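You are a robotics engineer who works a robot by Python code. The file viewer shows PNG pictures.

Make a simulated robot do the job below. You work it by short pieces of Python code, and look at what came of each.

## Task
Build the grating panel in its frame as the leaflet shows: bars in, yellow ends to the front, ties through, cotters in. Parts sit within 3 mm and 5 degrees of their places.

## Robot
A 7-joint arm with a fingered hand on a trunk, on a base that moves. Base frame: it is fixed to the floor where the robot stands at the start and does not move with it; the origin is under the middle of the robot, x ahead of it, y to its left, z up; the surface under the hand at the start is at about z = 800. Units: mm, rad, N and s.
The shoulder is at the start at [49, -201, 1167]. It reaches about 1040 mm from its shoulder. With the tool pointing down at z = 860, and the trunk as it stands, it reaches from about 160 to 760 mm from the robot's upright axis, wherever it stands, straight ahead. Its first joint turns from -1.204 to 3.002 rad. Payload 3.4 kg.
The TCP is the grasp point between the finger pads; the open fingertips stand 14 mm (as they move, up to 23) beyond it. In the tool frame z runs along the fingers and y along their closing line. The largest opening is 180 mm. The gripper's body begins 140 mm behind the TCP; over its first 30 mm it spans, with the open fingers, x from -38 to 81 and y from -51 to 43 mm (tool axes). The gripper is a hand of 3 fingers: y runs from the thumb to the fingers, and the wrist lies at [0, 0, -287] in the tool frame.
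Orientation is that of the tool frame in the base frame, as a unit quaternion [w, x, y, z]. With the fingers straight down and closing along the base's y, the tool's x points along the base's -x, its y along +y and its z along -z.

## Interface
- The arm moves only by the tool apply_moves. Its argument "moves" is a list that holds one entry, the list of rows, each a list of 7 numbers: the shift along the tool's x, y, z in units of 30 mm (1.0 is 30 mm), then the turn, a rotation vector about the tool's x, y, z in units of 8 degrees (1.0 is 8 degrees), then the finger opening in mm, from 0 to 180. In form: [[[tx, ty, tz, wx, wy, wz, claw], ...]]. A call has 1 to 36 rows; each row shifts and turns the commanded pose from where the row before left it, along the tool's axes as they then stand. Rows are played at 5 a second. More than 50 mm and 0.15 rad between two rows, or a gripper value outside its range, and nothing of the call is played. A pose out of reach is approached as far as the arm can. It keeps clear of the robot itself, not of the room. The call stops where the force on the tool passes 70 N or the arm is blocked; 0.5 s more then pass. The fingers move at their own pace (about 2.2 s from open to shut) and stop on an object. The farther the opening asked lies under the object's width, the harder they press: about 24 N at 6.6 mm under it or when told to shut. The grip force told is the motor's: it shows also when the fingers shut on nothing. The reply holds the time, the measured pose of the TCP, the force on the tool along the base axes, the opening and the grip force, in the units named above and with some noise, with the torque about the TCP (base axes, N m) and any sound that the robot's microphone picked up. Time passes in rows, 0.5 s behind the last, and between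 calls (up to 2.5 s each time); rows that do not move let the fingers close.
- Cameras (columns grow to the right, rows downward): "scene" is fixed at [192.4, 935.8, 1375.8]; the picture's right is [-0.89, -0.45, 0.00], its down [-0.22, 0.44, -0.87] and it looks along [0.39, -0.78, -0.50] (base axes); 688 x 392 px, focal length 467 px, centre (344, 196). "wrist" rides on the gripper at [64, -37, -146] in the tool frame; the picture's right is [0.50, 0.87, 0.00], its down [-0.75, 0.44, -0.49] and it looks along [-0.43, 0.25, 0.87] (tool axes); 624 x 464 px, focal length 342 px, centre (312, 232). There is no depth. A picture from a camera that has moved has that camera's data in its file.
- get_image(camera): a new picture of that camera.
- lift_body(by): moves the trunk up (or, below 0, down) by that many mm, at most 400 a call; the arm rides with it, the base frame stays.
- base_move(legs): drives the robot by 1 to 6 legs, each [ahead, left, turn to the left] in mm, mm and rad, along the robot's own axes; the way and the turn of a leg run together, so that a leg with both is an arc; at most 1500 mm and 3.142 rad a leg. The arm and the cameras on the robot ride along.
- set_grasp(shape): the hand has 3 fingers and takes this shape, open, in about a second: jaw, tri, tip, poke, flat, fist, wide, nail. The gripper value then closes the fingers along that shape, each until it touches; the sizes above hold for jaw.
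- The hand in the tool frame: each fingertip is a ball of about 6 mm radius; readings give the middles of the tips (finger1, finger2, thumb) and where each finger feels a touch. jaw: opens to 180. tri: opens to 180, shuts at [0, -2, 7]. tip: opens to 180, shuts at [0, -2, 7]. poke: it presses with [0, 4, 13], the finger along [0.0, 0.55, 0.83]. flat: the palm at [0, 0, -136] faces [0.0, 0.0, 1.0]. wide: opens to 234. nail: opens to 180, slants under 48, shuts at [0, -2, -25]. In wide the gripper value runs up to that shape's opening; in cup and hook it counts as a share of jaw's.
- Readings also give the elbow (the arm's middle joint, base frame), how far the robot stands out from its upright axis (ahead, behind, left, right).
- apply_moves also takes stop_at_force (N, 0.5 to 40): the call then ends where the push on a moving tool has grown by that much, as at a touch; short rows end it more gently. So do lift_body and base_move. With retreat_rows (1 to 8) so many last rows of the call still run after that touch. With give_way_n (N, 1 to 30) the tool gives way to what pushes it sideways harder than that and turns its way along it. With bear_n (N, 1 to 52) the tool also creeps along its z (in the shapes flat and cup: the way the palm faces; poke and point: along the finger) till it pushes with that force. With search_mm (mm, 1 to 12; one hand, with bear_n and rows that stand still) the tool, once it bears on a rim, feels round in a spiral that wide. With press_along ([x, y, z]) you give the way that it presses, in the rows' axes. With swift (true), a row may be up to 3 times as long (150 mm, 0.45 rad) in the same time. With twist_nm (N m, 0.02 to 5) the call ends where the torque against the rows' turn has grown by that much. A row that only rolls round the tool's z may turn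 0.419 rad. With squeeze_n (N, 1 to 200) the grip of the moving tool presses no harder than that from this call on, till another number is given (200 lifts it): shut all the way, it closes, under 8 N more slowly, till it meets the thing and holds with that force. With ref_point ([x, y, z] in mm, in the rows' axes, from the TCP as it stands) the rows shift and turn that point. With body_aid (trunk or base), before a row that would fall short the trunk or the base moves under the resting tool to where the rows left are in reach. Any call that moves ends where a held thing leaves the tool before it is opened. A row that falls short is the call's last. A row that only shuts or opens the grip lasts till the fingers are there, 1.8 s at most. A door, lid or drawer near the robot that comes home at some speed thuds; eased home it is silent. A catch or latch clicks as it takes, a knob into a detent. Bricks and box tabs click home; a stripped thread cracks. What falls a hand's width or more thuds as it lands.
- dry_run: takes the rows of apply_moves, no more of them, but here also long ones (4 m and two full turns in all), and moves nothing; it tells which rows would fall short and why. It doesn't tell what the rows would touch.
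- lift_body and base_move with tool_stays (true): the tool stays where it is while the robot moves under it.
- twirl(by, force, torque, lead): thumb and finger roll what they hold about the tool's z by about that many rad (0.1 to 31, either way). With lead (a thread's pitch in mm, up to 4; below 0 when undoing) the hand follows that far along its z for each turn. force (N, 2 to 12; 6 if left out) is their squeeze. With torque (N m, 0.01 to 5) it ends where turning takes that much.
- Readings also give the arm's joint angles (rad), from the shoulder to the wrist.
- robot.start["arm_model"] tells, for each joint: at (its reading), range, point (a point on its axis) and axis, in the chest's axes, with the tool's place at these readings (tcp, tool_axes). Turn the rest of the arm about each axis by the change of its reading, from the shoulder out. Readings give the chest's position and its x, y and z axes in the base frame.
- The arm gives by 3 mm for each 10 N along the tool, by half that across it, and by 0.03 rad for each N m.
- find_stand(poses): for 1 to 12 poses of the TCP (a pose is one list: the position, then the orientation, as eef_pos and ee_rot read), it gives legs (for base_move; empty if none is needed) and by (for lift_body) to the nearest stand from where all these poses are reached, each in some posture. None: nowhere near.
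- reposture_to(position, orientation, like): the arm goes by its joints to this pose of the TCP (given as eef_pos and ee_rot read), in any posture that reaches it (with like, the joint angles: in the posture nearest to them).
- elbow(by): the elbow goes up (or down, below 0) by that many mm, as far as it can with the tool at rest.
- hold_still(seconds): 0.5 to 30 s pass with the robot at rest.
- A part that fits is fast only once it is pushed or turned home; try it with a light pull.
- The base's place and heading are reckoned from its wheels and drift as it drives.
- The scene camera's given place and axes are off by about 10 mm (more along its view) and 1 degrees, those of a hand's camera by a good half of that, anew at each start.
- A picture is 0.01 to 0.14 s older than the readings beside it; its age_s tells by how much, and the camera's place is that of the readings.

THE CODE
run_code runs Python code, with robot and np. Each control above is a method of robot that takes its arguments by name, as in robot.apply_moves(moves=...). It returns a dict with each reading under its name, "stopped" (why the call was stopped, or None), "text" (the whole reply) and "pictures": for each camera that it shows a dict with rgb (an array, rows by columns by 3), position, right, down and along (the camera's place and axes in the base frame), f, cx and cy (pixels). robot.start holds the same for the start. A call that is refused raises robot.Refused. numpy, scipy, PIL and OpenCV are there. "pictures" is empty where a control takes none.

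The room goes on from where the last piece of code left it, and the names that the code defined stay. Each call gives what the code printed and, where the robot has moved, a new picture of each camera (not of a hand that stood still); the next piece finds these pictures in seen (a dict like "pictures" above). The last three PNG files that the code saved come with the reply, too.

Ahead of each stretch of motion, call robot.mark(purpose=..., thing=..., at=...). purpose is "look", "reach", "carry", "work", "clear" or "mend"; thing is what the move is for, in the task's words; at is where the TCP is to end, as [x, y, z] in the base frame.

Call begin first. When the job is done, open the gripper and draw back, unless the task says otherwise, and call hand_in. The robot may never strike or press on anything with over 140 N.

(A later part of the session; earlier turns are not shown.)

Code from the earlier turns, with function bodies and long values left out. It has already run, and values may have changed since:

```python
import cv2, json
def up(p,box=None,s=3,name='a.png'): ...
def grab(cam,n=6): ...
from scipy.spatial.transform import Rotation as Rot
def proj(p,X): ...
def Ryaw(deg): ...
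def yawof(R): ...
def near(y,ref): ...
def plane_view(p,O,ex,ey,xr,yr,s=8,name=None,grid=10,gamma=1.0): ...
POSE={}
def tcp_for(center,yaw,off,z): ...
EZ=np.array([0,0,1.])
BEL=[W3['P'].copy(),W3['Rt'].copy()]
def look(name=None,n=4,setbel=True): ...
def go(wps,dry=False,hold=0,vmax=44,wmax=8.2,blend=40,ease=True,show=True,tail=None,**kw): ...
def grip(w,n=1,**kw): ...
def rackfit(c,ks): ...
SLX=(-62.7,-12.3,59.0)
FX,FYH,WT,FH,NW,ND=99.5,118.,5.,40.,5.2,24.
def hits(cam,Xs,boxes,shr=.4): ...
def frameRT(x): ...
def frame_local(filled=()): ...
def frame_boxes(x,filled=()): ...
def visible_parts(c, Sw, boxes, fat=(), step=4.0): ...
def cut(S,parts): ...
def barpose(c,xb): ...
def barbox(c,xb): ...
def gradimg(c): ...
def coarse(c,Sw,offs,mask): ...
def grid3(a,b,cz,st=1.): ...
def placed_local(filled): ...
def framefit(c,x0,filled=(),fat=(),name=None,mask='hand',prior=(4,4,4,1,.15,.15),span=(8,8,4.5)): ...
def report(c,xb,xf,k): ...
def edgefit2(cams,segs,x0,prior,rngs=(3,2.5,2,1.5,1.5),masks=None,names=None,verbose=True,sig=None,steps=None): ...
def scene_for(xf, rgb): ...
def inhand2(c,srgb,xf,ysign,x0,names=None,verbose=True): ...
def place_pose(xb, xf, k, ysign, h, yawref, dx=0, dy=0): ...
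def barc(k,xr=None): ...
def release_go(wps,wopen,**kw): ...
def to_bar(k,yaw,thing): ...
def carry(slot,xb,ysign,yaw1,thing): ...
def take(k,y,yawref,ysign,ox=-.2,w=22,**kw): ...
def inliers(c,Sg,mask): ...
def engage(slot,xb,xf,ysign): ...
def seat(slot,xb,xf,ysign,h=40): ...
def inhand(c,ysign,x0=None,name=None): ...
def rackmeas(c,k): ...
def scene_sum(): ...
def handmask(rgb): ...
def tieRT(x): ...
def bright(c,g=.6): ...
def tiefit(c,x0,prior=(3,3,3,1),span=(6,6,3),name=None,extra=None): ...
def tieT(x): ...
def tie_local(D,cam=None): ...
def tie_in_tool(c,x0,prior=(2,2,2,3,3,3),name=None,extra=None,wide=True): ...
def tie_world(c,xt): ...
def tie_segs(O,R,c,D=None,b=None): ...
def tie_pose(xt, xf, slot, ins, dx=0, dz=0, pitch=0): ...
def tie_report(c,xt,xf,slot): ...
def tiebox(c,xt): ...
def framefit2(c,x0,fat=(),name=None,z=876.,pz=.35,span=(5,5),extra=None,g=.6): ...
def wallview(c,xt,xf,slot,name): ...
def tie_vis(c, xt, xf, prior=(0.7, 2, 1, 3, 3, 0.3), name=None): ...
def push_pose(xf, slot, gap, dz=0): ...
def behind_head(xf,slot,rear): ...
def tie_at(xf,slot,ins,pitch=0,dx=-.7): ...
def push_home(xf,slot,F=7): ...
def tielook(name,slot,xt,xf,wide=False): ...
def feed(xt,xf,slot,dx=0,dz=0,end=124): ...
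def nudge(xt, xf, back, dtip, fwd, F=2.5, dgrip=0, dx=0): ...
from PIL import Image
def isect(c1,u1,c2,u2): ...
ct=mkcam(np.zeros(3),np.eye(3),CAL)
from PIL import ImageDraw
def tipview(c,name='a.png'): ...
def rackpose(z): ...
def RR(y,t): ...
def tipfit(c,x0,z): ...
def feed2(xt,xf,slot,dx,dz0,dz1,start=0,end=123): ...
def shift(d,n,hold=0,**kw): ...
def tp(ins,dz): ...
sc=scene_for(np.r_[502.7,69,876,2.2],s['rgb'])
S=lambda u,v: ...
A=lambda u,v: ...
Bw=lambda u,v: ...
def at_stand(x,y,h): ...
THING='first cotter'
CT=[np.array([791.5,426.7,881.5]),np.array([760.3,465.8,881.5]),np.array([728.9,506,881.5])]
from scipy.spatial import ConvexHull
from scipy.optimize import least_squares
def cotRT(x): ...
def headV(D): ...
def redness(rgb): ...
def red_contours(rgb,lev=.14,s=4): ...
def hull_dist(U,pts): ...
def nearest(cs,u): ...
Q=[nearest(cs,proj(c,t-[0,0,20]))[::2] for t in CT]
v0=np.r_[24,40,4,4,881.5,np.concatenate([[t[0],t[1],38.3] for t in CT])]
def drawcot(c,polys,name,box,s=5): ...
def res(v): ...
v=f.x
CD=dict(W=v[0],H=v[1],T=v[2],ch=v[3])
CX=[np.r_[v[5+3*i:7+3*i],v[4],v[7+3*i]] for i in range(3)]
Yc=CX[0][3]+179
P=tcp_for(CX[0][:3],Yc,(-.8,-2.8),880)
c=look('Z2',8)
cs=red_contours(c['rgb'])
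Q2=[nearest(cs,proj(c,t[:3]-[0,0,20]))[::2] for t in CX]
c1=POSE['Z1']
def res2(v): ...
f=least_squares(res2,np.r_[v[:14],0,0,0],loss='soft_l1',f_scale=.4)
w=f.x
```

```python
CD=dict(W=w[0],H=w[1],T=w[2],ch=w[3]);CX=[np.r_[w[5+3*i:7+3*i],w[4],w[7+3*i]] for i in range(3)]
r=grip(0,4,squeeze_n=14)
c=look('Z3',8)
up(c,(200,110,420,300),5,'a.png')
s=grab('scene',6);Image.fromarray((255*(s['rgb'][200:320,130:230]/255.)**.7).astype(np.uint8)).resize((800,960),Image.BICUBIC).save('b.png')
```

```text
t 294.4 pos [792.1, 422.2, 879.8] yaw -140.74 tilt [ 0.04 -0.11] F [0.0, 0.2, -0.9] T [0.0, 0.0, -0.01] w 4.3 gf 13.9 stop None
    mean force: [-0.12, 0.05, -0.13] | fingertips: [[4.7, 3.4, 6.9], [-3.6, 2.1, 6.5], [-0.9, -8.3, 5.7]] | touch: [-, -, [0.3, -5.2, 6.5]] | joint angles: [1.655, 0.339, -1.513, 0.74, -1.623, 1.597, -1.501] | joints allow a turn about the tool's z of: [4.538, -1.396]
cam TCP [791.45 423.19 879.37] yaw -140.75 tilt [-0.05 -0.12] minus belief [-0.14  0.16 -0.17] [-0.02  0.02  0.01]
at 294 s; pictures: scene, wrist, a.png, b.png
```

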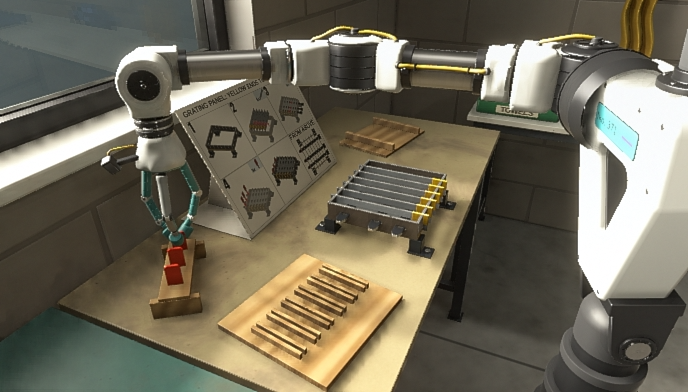

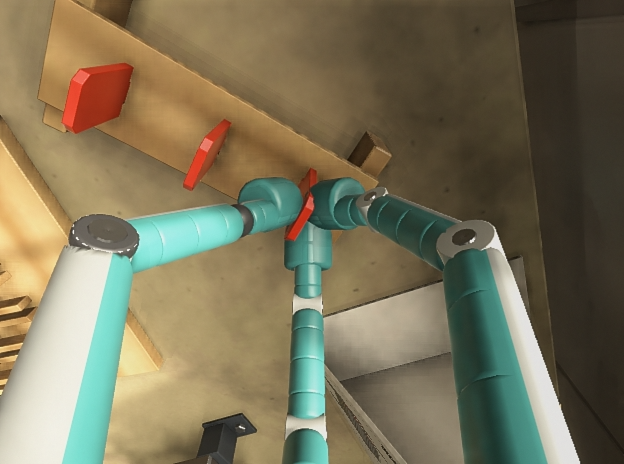

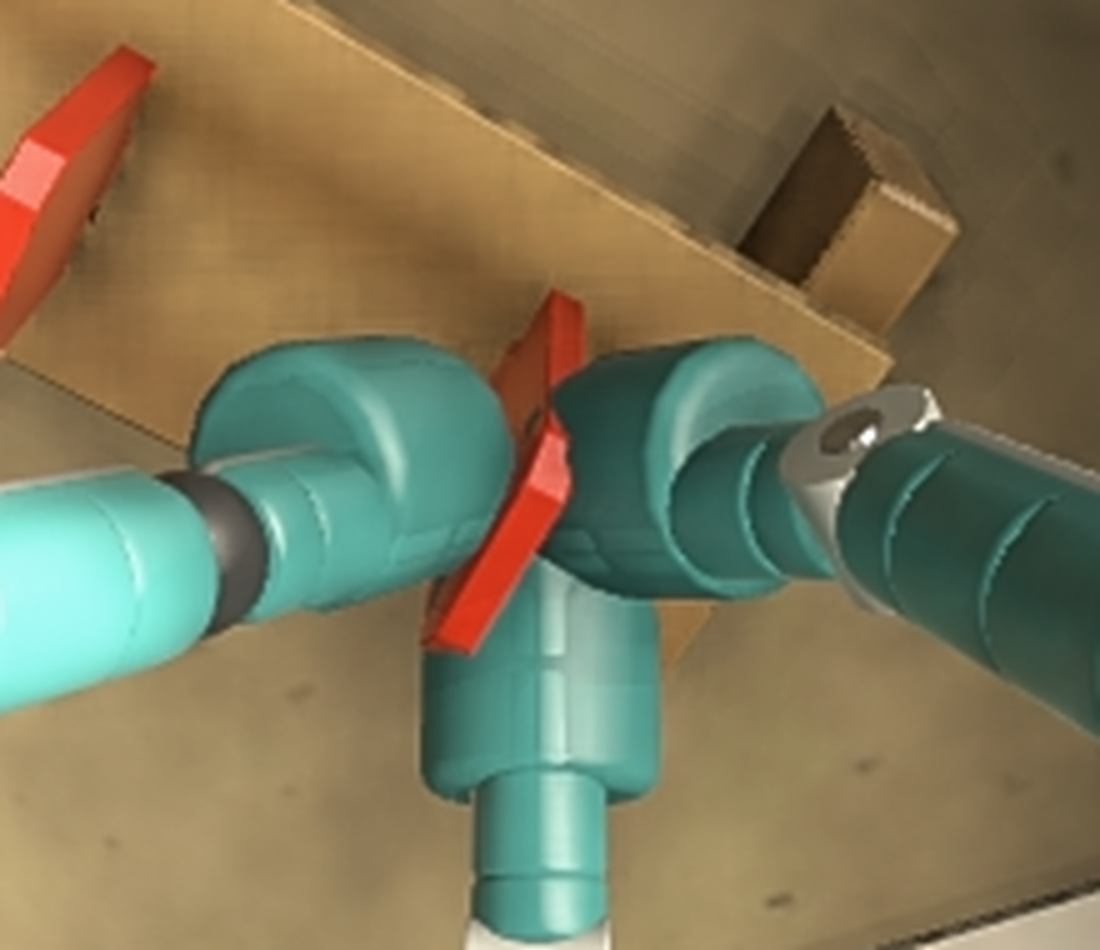

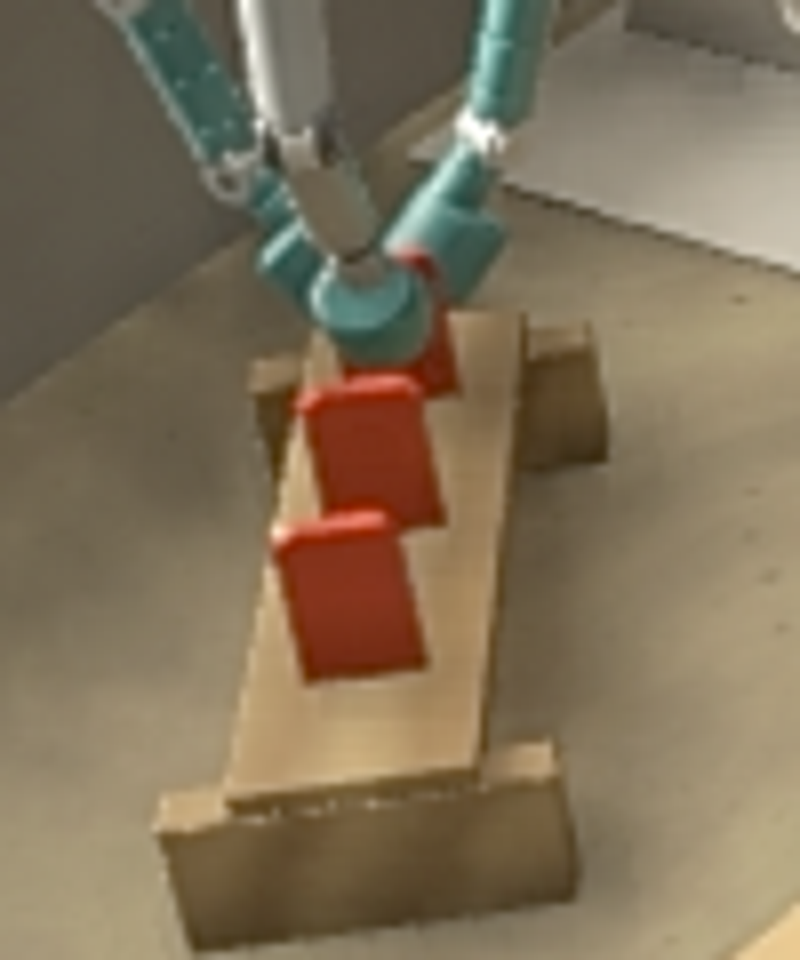

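```python
P=BEL[0]+[0,0,62]
robot.mark(purpose='carry',thing=THING,at=[557.,192.,898.])
r=go([(P,Yc,0,(0,0,0))],vmax=9)
c=look('Z4',8)
up(c,(200,90,420,280),5,'a.png')
s=grab('scene',12);POSE['sZ4']=s;Image.fromarray((255*(s['rgb'][175:265,135:210]/255.)**.7).astype(np.uint8)).resize((900,1080),Image.BICUBIC).save('b.png')
```

```text
t 296.7 pos [791.7, 423.2, 941.8] yaw -140.74 tilt [ 0.04 -0.11] F [-0.5, 0.6, -0.9] T [-0.05, 0.0, -0.02] w 4.3 gf 14.4 stop None
    fingertips: [[4.7, 3.4, 6.9], [-3.6, 2.1, 6.5], [-0.9, -8.3, 5.7]] | touch: [-, -, [-0.2, -5.3, 5.9]] | joint angles: [1.738, 0.325, -1.497, 0.714, -1.604, 1.682, -1.513] | joints allow a turn about the tool's z of: [4.538, -1.396]
cam TCP [791.22 422.09 943.64] yaw -140.71 tilt [-0.   -0.03] minus belief [-0.23 -1.1   2.27] [-0.03  0.    0.14]
at 297 s; pictures: scene, wrist, a.png, b.png
```

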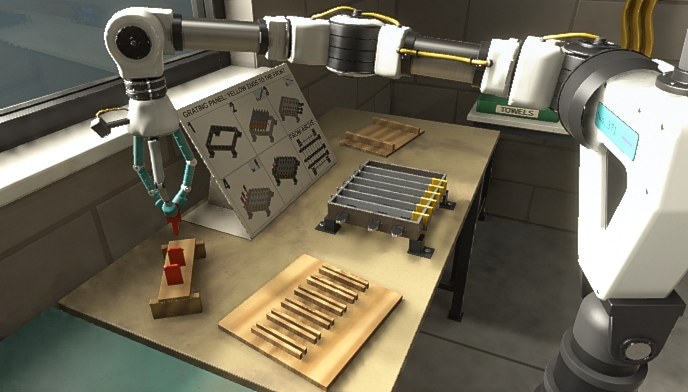

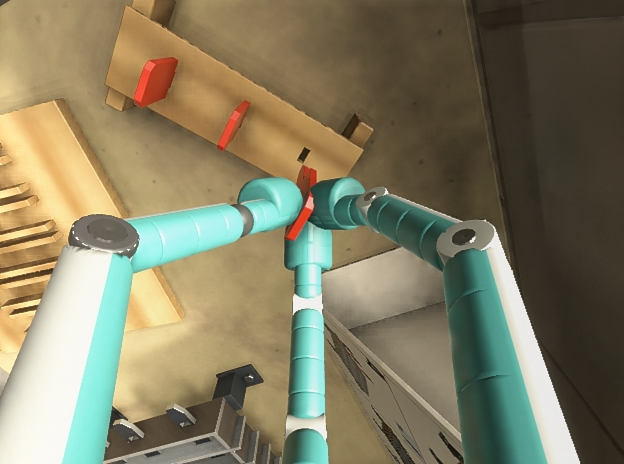

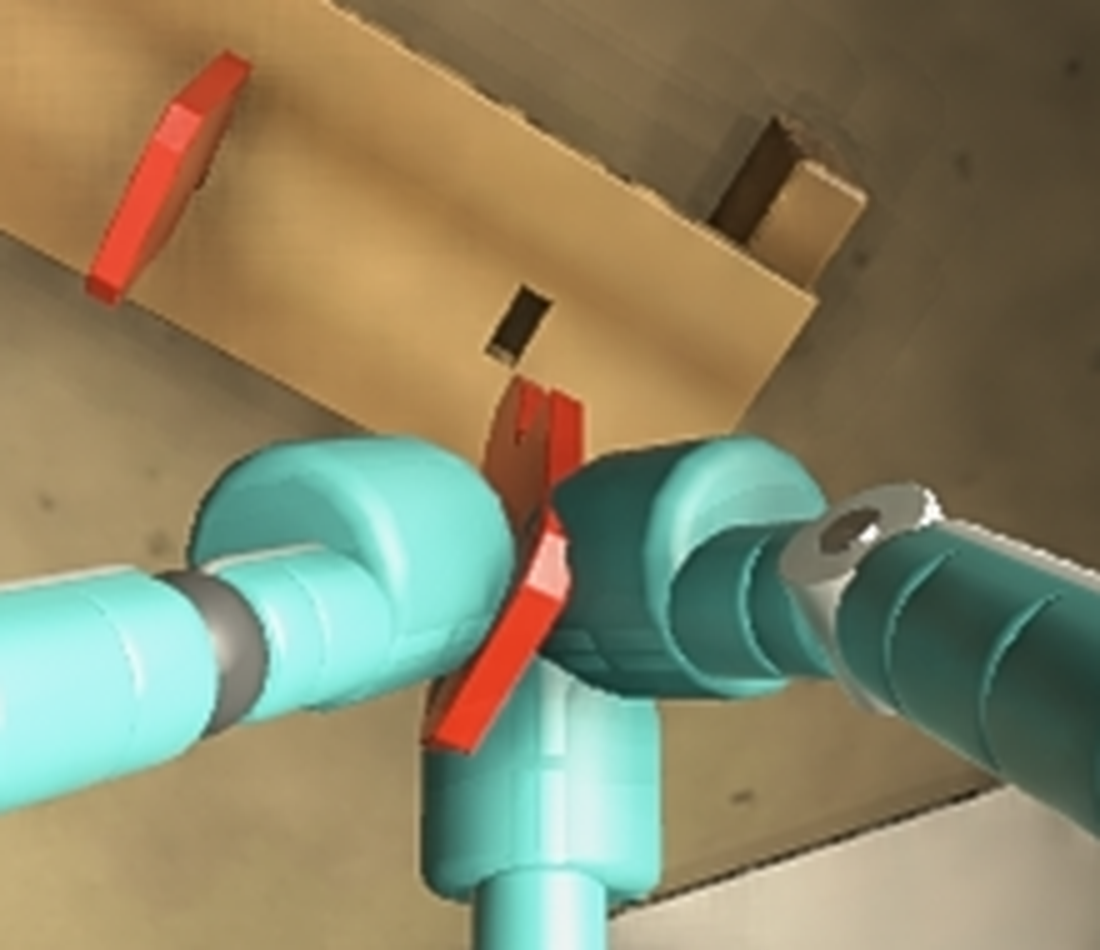

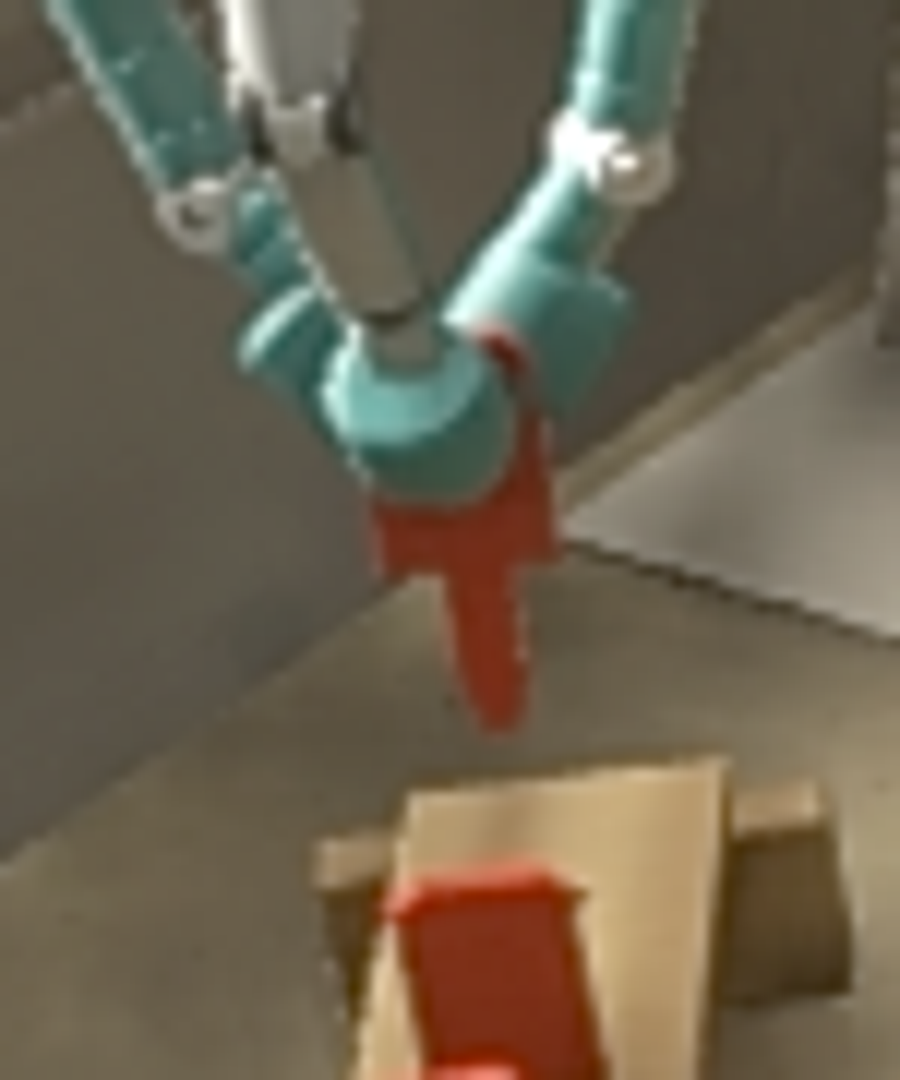

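```python
scz=dict(sc);scz['rgb']=s['rgb']
O=c['P']+c['Rt']@[-.2,-3,-3.2]
plane_view(scz,O,c['Rt']@[-1,0,0],-EZ,(-25,25),(-10,85),10,'b.png',grid=5,gamma=.7)
up(c,(275,155,335,250),11,'a.png')
```

```text
at 297 s; pictures: b.png, a.png
```

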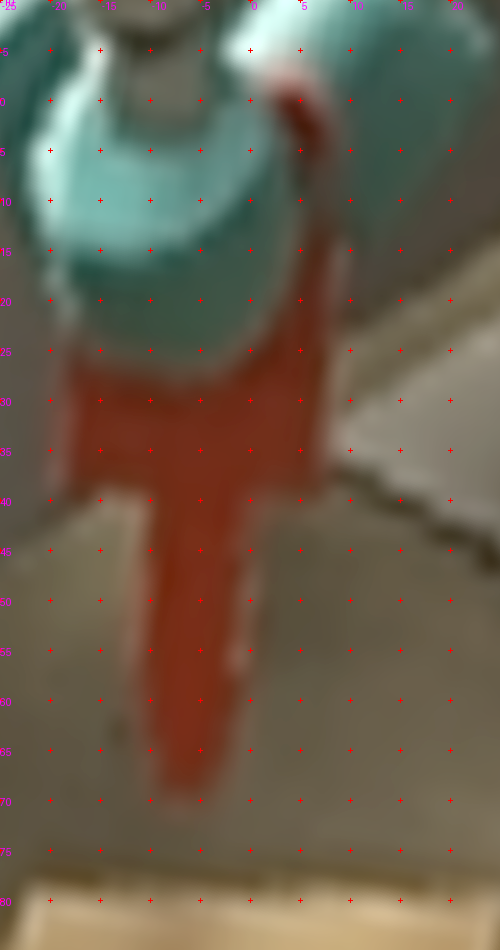

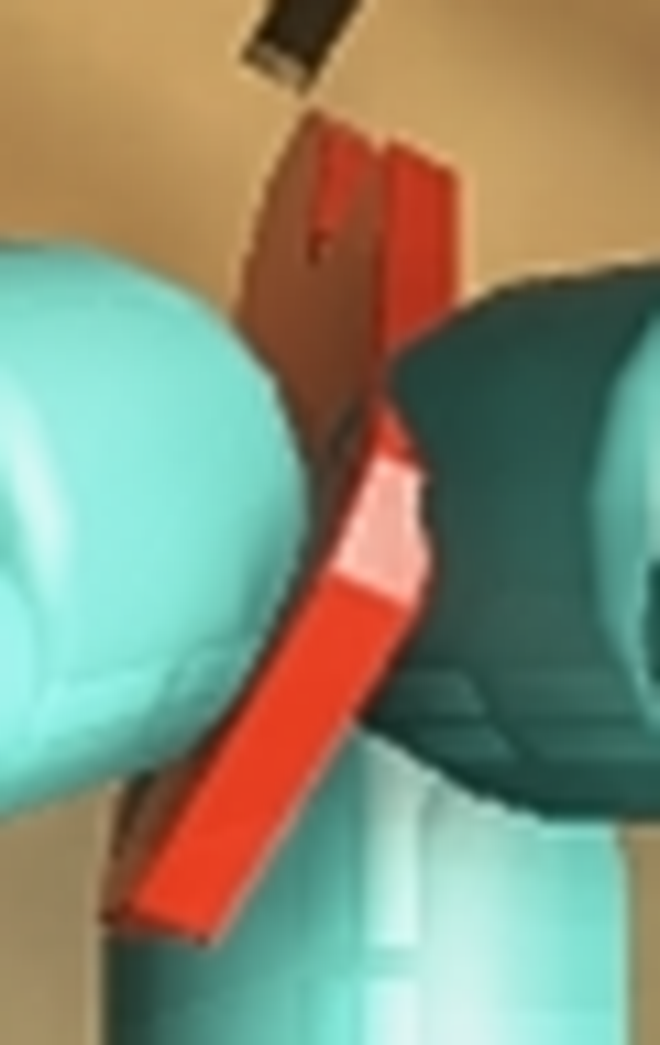

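```python
CD.update(tw=9.,tl=30.,tt=9.,te=5.);CD['T']=4.0;CD['H']=41.
def tangV(D):
    w,t,h,L=D['tw']/2,D['T']/2,D['H'],D['tl']
    return np.array([[a,s*t,b] for s in (-1,1) for a,b in ((-w,-h+5),(w,-h+5),(w,-h-L+D['tt']),(D['te']/2,-h-L),(-D['te']/2,-h-L),(-w,-h-L+D['tt']))])
RC_=np.diag([1.,-1,-1])   # cotter axes (u,n,up) in the tool frame when upright
def cotT(x):
    # x: pinch point (10 mm under the top) in the tool + rotation vector (deg, tool axes)
    R=Rot.from_rotvec(np.radians(x[3:6])).as_matrix()@RC_;return np.array(x[:3])+10*R[:,2],R
def cot_pts(c):
    cs=red_contours(c['rgb']);q=np.vstack([k for k in cs if np.linalg.norm(k.mean(0)-[303,200])<40])
    f=c['rgb'].astype(float);teal=((f[...,1]-f[...,0])>.13*(f[...,1]+10))&((f[...,2]-f[...,0])>.08*(f[...,1]+10))
    dt=cv2.distanceTransform((~teal).astype(np.uint8),cv2.DIST_L2,3);d=dt[q[:,1].astype(int),q[:,0].astype(int)]
    lower=(d>2.6)&(q[:,1]<195);top=(q[:,1]>229)|((q[:,1]>212)&((q-[300,215])@[.866,.5]>2))
    return q[lower|top][::2]
def cotfit(c,x0,prior=(1.5,1.5,.7,4,4,6),name=None,D=None,free=False):
    q=cot_pts(c);D=dict(D or CD)
    def rs(x,q):
        if free: D.update(tl=x[6],te=x[7],tt=x[8],tw=x[9])
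        O,R=cotT(x);return np.minimum(hull_dist(proj(ct,O+headV(D)@R.T),q),hull_dist(proj(ct,O+tangV(D)@R.T),q))
    x0=np.array(x0,float);pr=np.array(prior,float)
    if free: x0=np.r_[x0,D['tl'],D['te'],D['tt'],D['tw']];pr=np.r_[pr,1,1,2,.5]
    x=x0.copy()
    for fs in (1,.3):
        f=least_squares(lambda x:np.r_[rs(x,q)*.5,(x-x0)/pr*.4],x,loss='soft_l1',f_scale=fs*.5);x=f.x
    O,R=cotT(x);tip=O-R[:,2]*(D['H']+D['tl'])
    print('cotter',x.round(2),'tip in tool',tip.round(2),'med',np.median(abs(rs(x,q))).round(2),len(q))
    if name:
        box=(275,150,340,250);s=11;im=Image.fromarray(bright(c)['rgb'].astype(np.uint8)).crop(box).resize(((box[2]-box[0])*s,(box[3]-box[1])*s),Image.BICUBIC);d=ImageDraw.Draw(im)
        for V in (headV(D),tangV(D)):
            U=(proj(ct,O+V@R.T)-box[:2])*s
            for k in (0,6):
                d.line([tuple(U[k+i%6]) for i in range(7)],fill=(0,0,255))
            for i in range(6): d.line([tuple(U[i]),tuple(U[i+6])],fill=(0,0,255))
        for u in (q-box[:2])*s: d.point(tuple(u),fill=(255,255,0))
        im.save(name)
    return x
xc=cotfit(c,[-.2,-3,6.8,0,0,0],name='a.png')
xc2=cotfit(c,[-.2,-3,6.8,0,0,0],name='b.png',free=True)
```

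```text
cotter [-4.57 -1.25 13.79 -1.35  3.13 -5.16] tip in tool [-1.19  0.04 74.68] med 0.86 222
cotter [-5.4  -0.92 15.3  -0.5   5.03 -4.41 29.81  1.09  8.73  2.58] tip in tool [-0.06 -0.6  75.87] med 0.61 222
at 297 s; pictures: a.png, b.png
```

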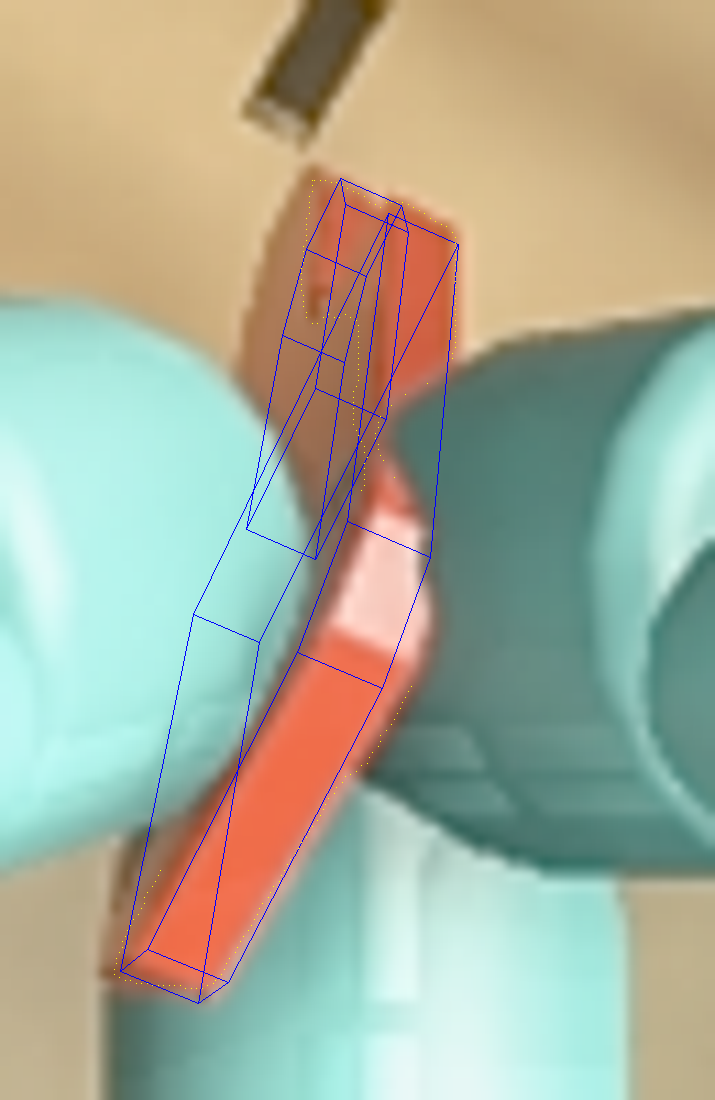

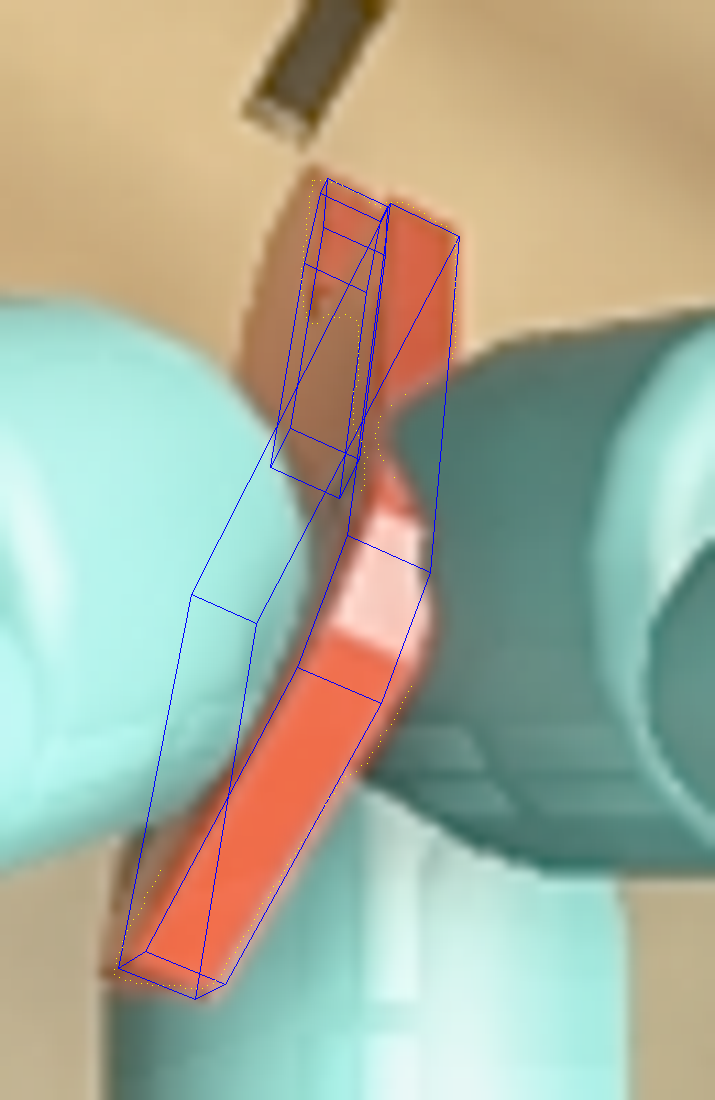

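```python
kp=np.array([(333,570),(412,607),(378,457),(130,905),(213,942),(388,143),(458,178),(318,108),(380,143)])/11+[275,155]
def KP(D):
    w,t,k,h=D['W']/2,D['T']/2,D['ch'],D['H'];zt=-h-D['tl']+D['tt']
    return np.array([[w-k,t,0],[w-k,-t,0],[w,t,-k],[-w+k,t,0],[-w+k,-t,0],[w,t,-h],[w,-t,-h],[D['tw']/2,t,zt],[D['tw']/2,-t,zt]])
def rs(x):
    D=dict(CD,tt=x[6],ch=x[7]);O,R=cotT(x);return np.r_[(proj(ct,O+KP(D)@R.T)-kp).ravel()/.4,(x[2]-6.8)/.5,(x[6]-9)/3,(x[7]-4.5)/.5,x[3:6]/6]
f=least_squares(rs,np.r_[-.2,-3,6.8,0,0,0,9,4.5]);print(f.x.round(2),f.fun.round(1));xc=f.x[:6]
O,R=cotT(xc);print(O-R[:,2]*71)
```

```text
[-1.07 -2.99  6.81  0.29  1.31 -1.12  4.73  3.78] [-0.4 -0.2  1.1  1.  -0.3 -0.2 -0.  -0.3 -0.1 -0.1 -0.4 -0.5 -0.4 -0.   0.3  0.5  0.3 -0.1  0.  -1.4 -1.4  0.   0.2 -0.2]
[ 0.32 -3.31 67.79]
at 297 s; pictures: none, as the robot has not moved
```

```python
CD.update(tt=5.,ch=4.)
def cot_segs(x,D=None):
    D=D or CD;w,t,k,h=D['W']/2,D['T']/2,D['ch'],D['H'];zt=-h-D['tl']+D['tt'];a=D['tw']/2
    S=np.array([[[w-k,t,0],[-w+k,t,0]],[[w-k,-t,0],[-w+k,-t,0]],[[w-k,t,0],[w-k,-t,0]],[[-w+k,t,0],[-w+k,-t,0]],[[w-k,t,0],[w,t,-k]],
      [[w,t,-h*.5],[w,t,-h]],[[w,-t,-h*.68],[w,-t,-h]],[[w,t,-h],[w,-t,-h]],[[a,t,-h-4],[a,t,zt]],[[a,t,zt],[a,-t,zt]],[[-a,t,zt+8],[-a,t,zt]],[[-a,t,zt],[-D['te']/2,t,-h-D['tl']]]])
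    O,R=cotT(x);return O+S@R.T
def cotfit(c,x0,prior=(1,1,.4,2,2,3),name=None):
    cc=dict(ct);cc['rgb']=bright(c)['rgb']
    from scipy.ndimage import map_coordinates
    img=cv2.GaussianBlur(cc['rgb'].astype(np.float32),(0,0),.6);x=np.array(x0,float);x00=x.copy();pr=np.array(prior,float)
    for rg in (3,2,1.5,1.2):
        Sg=cot_segs(x);I=[];T=[];U=[];N=[]
        for i,(A,B) in enumerate(Sg):
            a,b=proj(cc,A),proj(cc,B);L=np.linalg.norm(b-a);e=(b-a)/L;n=np.array([-e[1],e[0]]);m=max(2,int(L/1.5))
            for t in np.linspace(.2 if L<12 else .1,.8 if L<12 else .9,m):
                u=proj(cc,A+t*(B-A));ss=np.arange(-rg-.5,rg+.51,.1);pp=u+ss[:,None]*n
                v=np.stack([map_coordinates(img[...,k],[pp[:,1]-.5,pp[:,0]-.5],order=3,prefilter=False) for k in range(3)],1)
                g=np.linalg.norm(np.gradient(v,axis=0),axis=1);j=np.argmax(g*np.exp(-.5*(ss/rg/1.3)**2))
                while 0<j<len(g)-1 and max(g[j-1],g[j+1])>g[j]: j+=1 if g[j+1]>g[j-1] else -1
                if 2<j<len(g)-3 and g[j]>.6: I.append(i);T.append(t);U.append(pp[j]);N.append(n)
        I,T,U,N=map(np.array,(I,T,U,N))
        def rr(x):
            Sg=cot_segs(x);return ((proj(cc,Sg[I,0]+T[:,None]*(Sg[I,1]-Sg[I,0]))-U)*N).sum(1)
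        x=least_squares(lambda x:np.r_[np.sign(rr(x))*np.sqrt(np.log1p((rr(x)/.5)**2)),(x-x00)/pr],x,x_scale=pr).x
    O,R=cotT(x);print('cotter',x.round(2),'tip in tool',(O-R[:,2]*(CD['H']+CD['tl'])).round(2),'med %.2f'%np.median(abs(rr(x))),len(I))
    if name:
        box=(270,135,345,250);s=9;im=Image.fromarray(cc['rgb'].astype(np.uint8)).crop(box).resize(((box[2]-box[0])*s,(box[3]-box[1])*s),Image.BICUBIC);d=ImageDraw.Draw(im)
        for A,B in cot_segs(x): d.line([tuple((proj(cc,A)-box[:2])*s),tuple((proj(cc,B)-box[:2])*s)],fill=(0,0,255))
        for u in (U-box[:2])*s: d.ellipse([u[0]-1,u[1]-1,u[0]+1,u[1]+1],fill=(255,255,0))
        im.save(name)
    return x
xc=cotfit(c,xc,name='b.png')
def cot_pose(xc,xf,hole,h,dx=0,dy=0):
    # tool pose that puts the tang's tip h above the tie's top at `hole` (frame x,y), cotter upright
    Of,Rf=frameRT(xf[:4]);Rw=Rf.copy();Ow=Of+Rf@[hole[0]+dx,hole[1]+dy,-16+h+CD['H']+CD['tl']]
    O,R=cotT(xc);Rt=Rw@R.T;P=Ow-Rt@O;y=near(yawof(Rt),182);t=np.degrees(Rot.from_matrix(Rt@Ryaw(y).T).as_rotvec());return (P,y,0,t)
xf=np.array([502.7,69,876,2.2]);HOLE={0:(SLX[0],FYH+3),1:(SLX[1],FYH+3),2:(SLX[2]-1,FYH+3)}
pre=cot_pose(xc,xf,HOLE[2],26,dy=3);print(pre)
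wps=[((680,375,958),205,0,(0,0,0)),(pre[0]+[8,30,6],pre[1]+2,0,pre[3]),pre]
go(wps,dry=True,vmax=32,blend=30)
```

```text
cotter [-0.9  -3.03  6.58  0.15  1.14 -1.29] tip in tool [ 0.31 -3.2  67.57] med 0.18 94
(array([556.98, 192.14, 953.57]), np.float64(180.91287553545232), 0, array([-0.18,  1.13,  0.  ]))
13 rows
every row is in reach
fingertips at the last pose, as now bent (base frame): [[562.0, 190.0, 942.0], [554.0, 190.0, 944.0], [557.0, 201.0, 944.0]]
at 297 s; pictures: scene, wrist, b.png
```

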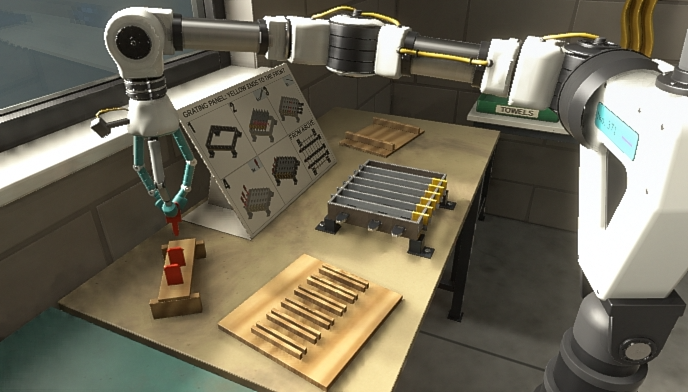

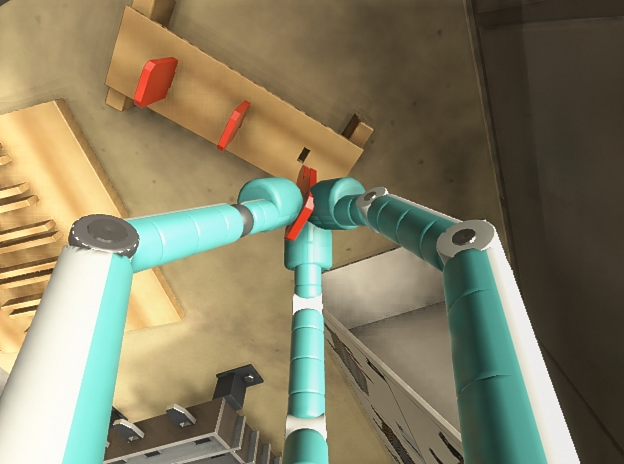

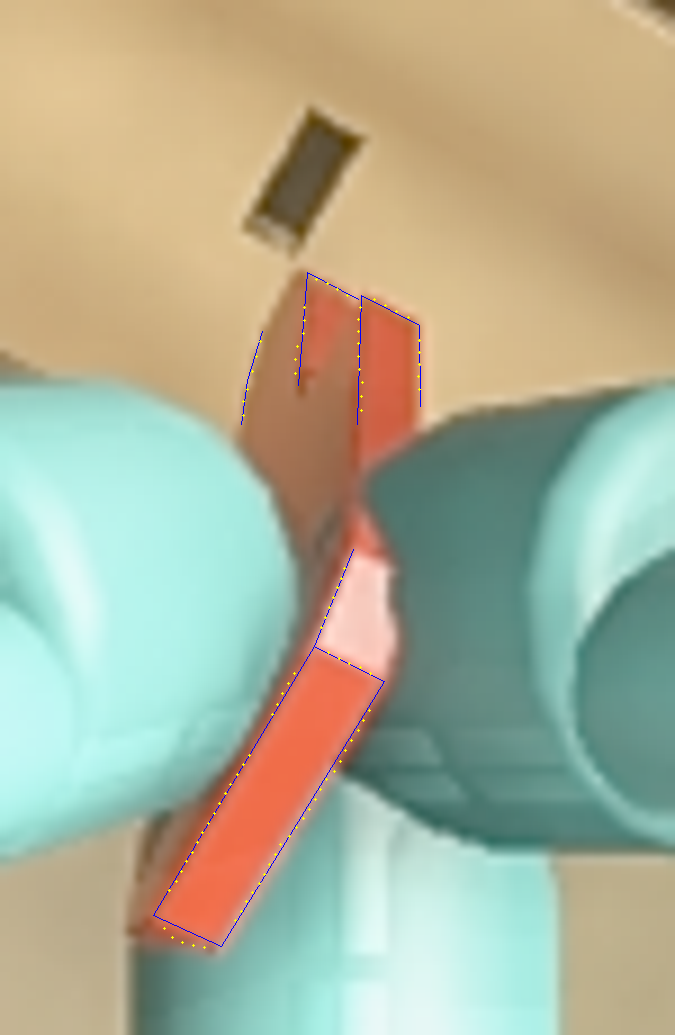

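```python
robot.mark(purpose='carry',thing=THING,at=[557.,189.,898.])
r=go(wps,vmax=32,blend=30,hold=1)
c=look('Z5',8)
xc=cotfit(c,xc,name='b.png')
xf=framefit2(c,xf,name='a.png',span=(7,7))
```

```text
t 299.7 pos [557.2, 192.6, 950.3] yaw -178.97 tilt [-0.92  0.34] F [1.0, -0.1, -0.4] T [0.01, 0.02, -0.01] w 4.3 gf 14.2 stop None
    fingertips: [[4.7, 3.4, 6.9], [-3.6, 2.1, 6.5], [-0.9, -8.3, 5.7]] | touch: [-, -, [-0.1, -4.7, 5.7]] | joint angles: [1.747, 1.169, -1.457, 1.981, -1.459, 1.731, -0.412] | joints allow a turn about the tool's z of: [3.316, -2.443]
cam TCP [557.24 192.41 950.57] yaw -178.86 tilt [-0.9   0.22] minus belief [ 0.27  0.27 -3.  ] [ 0.41 -0.23  0.22]
cotter [-0.55 -3.17  6.36  0.07  1.29 -1.32] tip in tool [ 0.82 -3.26 67.34] med 0.10 96
fit [503.36  72.1  875.33   2.59  -0.32  -0.19] sd [0.04 0.04 0.06 0.02 0.03 0.03] n 952 med|r| 0.24
at 300 s; pictures: scene, wrist, b.png, a.png
```

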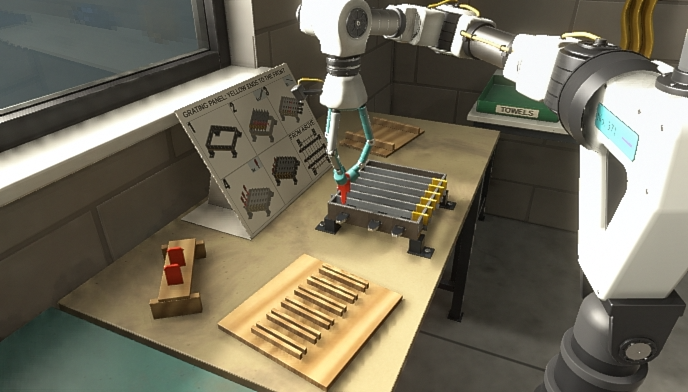

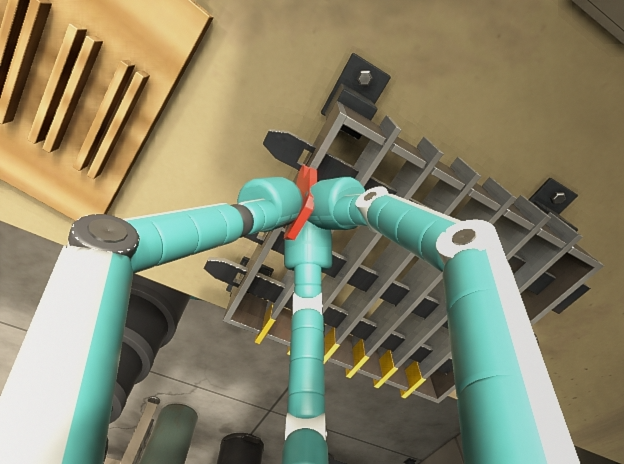

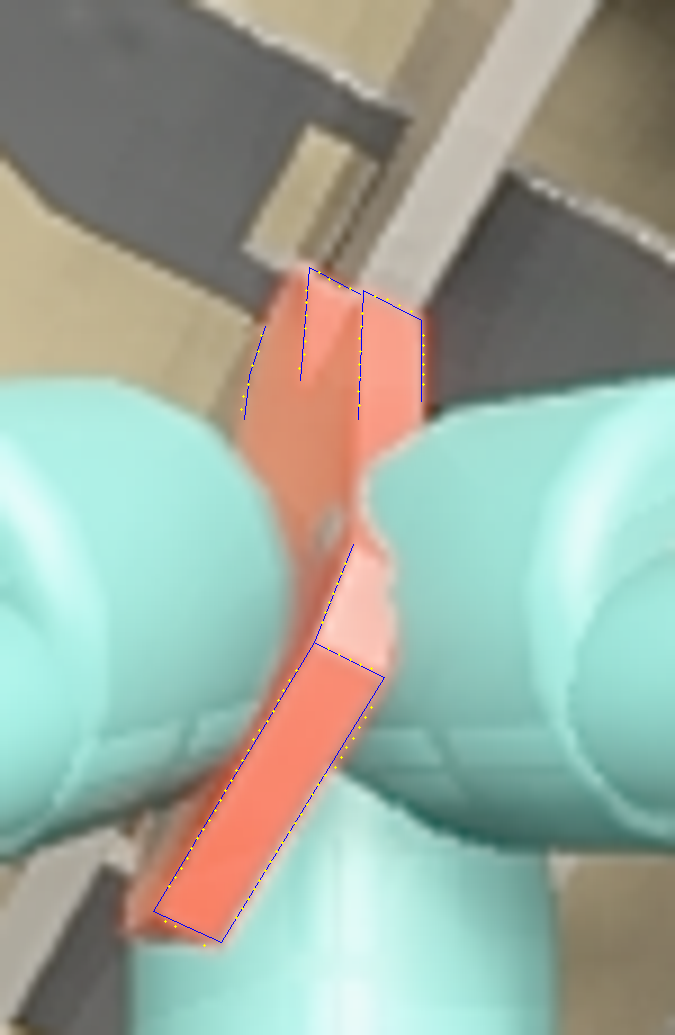

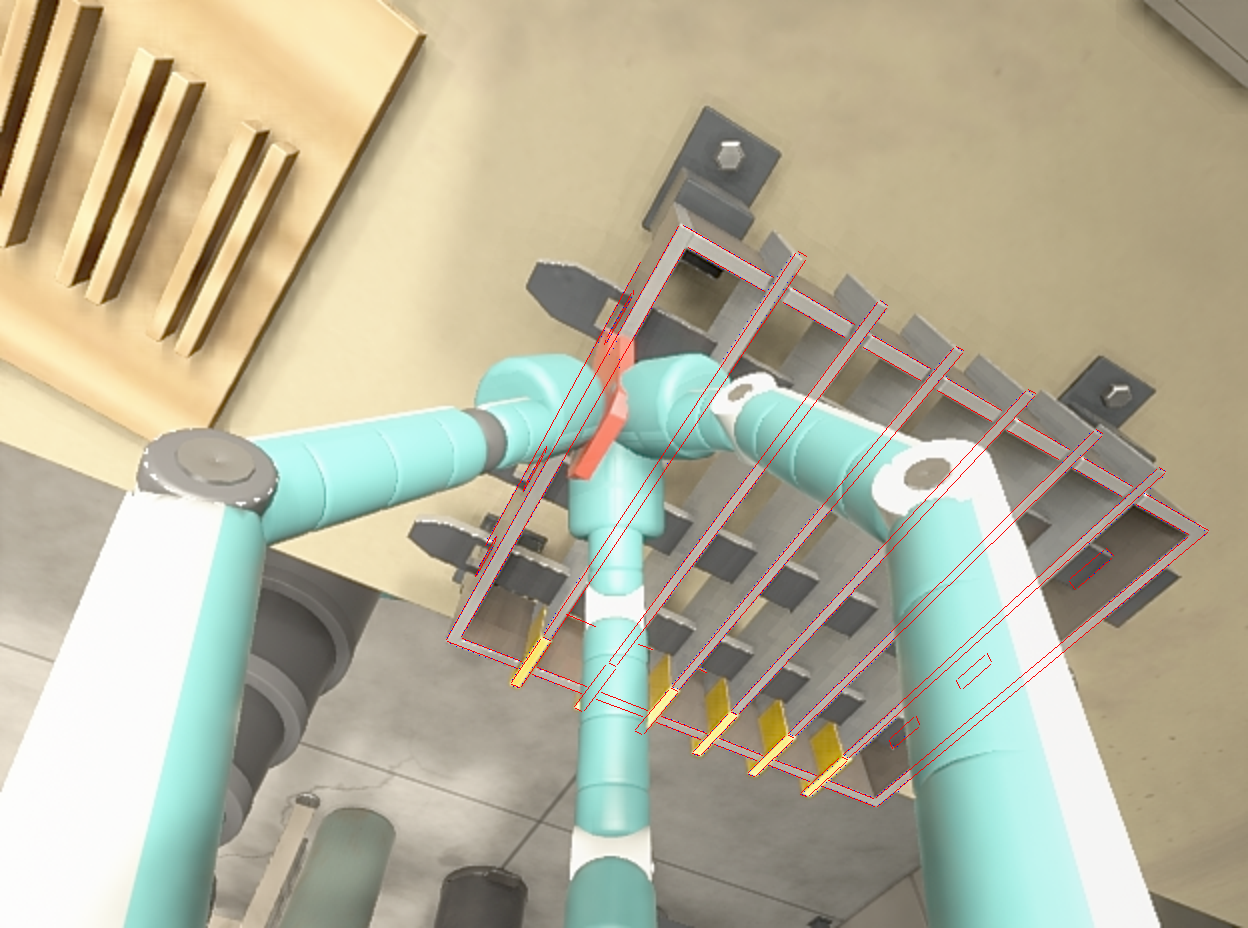

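```python
def holeview(c,xf,k,name='a.png',xc=None):
    Of,Rf=frameRT(xf);O=Of+Rf@[SLX[k],FYH,-16]
    im=plane_view(c,O,Rf[:,0],-Rf[:,1],(-16,16),(-16,10),28,None,grid=2,gamma=.7)
    if xc is not None:
        Oc,Rc=cotT(xc);Ow=c['P']+c['Rt']@Oc;Rw=c['Rt']@Rc;tip=Rf.T@(Ow-Rw[:,2]*(CD['H']+CD['tl'])-O)
        print('tip rel. slot line/wall face/tie top',tip.round(2),'cotter axes in frame',np.degrees(Rot.from_matrix(Rf.T@Rw).as_rotvec()).round(2))
        d=ImageDraw.Draw(im);d.rectangle([(tip[0]-4.5+16)*28,(-tip[1]-2+16)*28,(tip[0]+4.5+16)*28,(-tip[1]+2+16)*28],outline=(0,0,255))
    im.save(name);return tip if xc is not None else None
tip=holeview(c,xf,2,xc=xc);holeview(c,xf,0,'b.png')
```

```text
tip rel. slot line/wall face/tie top [ 0.14  3.26 24.42] cotter axes in frame [ 0.64 -0.22 -0.14]
at 300 s; pictures: a.png, b.png
```

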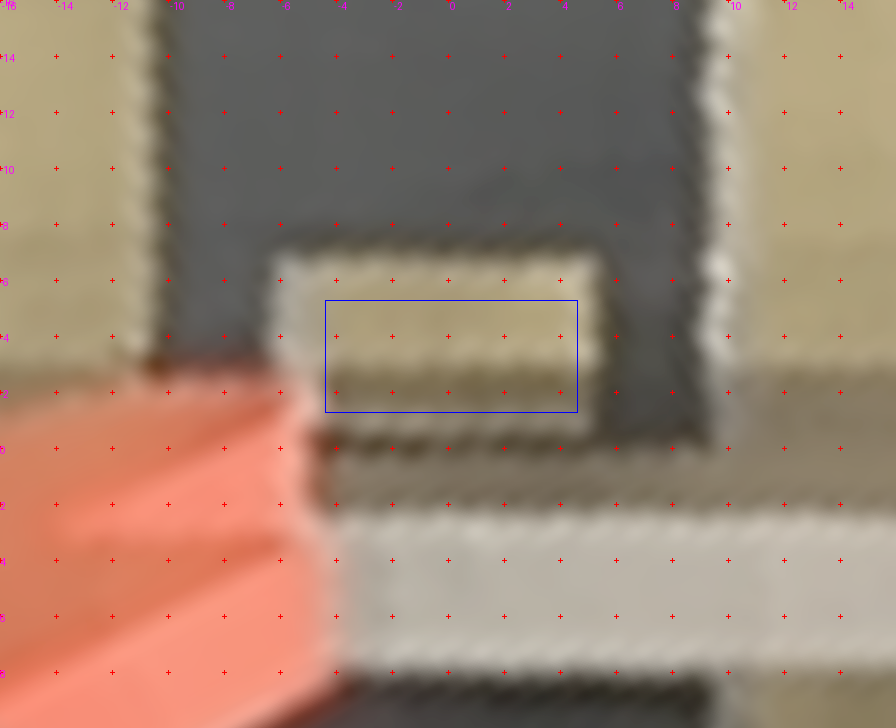

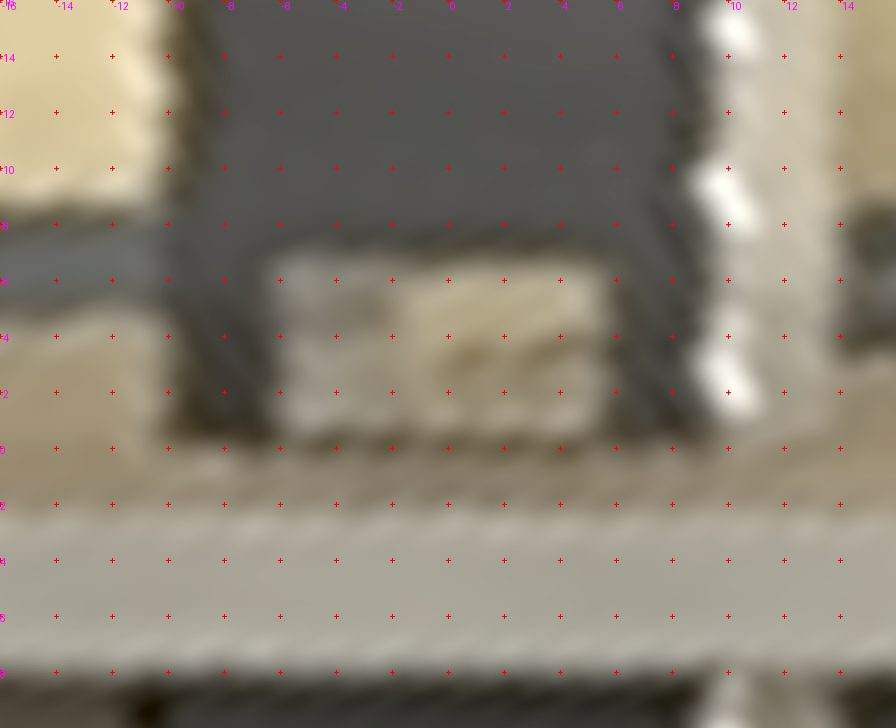

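```python
HOLE[2]=(SLX[2]-.45,FYH+3.75);HOLE[0]=(SLX[0]-.4,FYH+3.7)
def cot_pose(xc,xf,hole,h,dx=0,dy=0):
    Of,Rf=frameRT(xf);Rw=Rf.copy();Ow=Of+Rf@[hole[0]+dx,hole[1]+dy,-16+h+CD['H']+CD['tl']]
    O,R=cotT(xc);Rt=Rw@R.T;P=Ow-Rt@O;y=near(yawof(Rt),182);t=np.degrees(Rot.from_matrix(Rt@Ryaw(y).T).as_rotvec());return (P,y,0,t)
a=cot_pose(xc,xf,HOLE[2],20,dy=.3);b=cot_pose(xc,xf,HOLE[2],4)
robot.mark(purpose='work',thing=THING,at=[float(v) for v in cot_pose(xc,xf,HOLE[2],-30)[0]])
r=go([a,b],vmax=4,wmax=.5,blend=2,hold=1,stop_at_force=3)
c=look('Z6',8)
xc=cotfit(c,xc,name='b.png');xf=framefit2(c,xf,span=(3,3));tip=holeview(c,xf,2,xc=xc)
```

```text
t 301.7 pos [558.5, 193.1, 928.9] yaw -178.86 tilt [-1.37 -0.47] F [0.2, 0.4, 0.1] T [-0.01, 0.03, 0.03] w 4.3 gf 14.2 stop None
    fingertips: [[4.7, 3.4, 6.9], [-3.6, 2.1, 6.5], [-0.9, -8.3, 5.7]] | touch: [-, -, [-0.5, -5.9, 5.9]] | joint angles: [1.712, 1.164, -1.473, 1.983, -1.489, 1.707, -0.41] | joints allow a turn about the tool's z of: [3.316, -2.443]
cam TCP [557.86 192.64 929.97] yaw -178.83 tilt [-1.22 -0.41] minus belief [ 0.92 -0.89 -0.21] [ 0.02  0.13 -0.08]
cotter [-0.46 -3.23  6.13  0.12  1.28 -1.39] tip in tool [ 0.89 -3.37 67.11] med 0.10 97
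fit [503.83  71.42 875.53   2.62  -0.22  -0.22] sd [0.03 0.04 0.06 0.02 0.03 0.03] n 980 med|r| 0.24
tip rel. slot line/wall face/tie top [-0.02  3.61  3.58] cotter axes in frame [-0.01  0.18 -0.05]
at 302 s; pictures: scene, wrist, b.png, a.png
```

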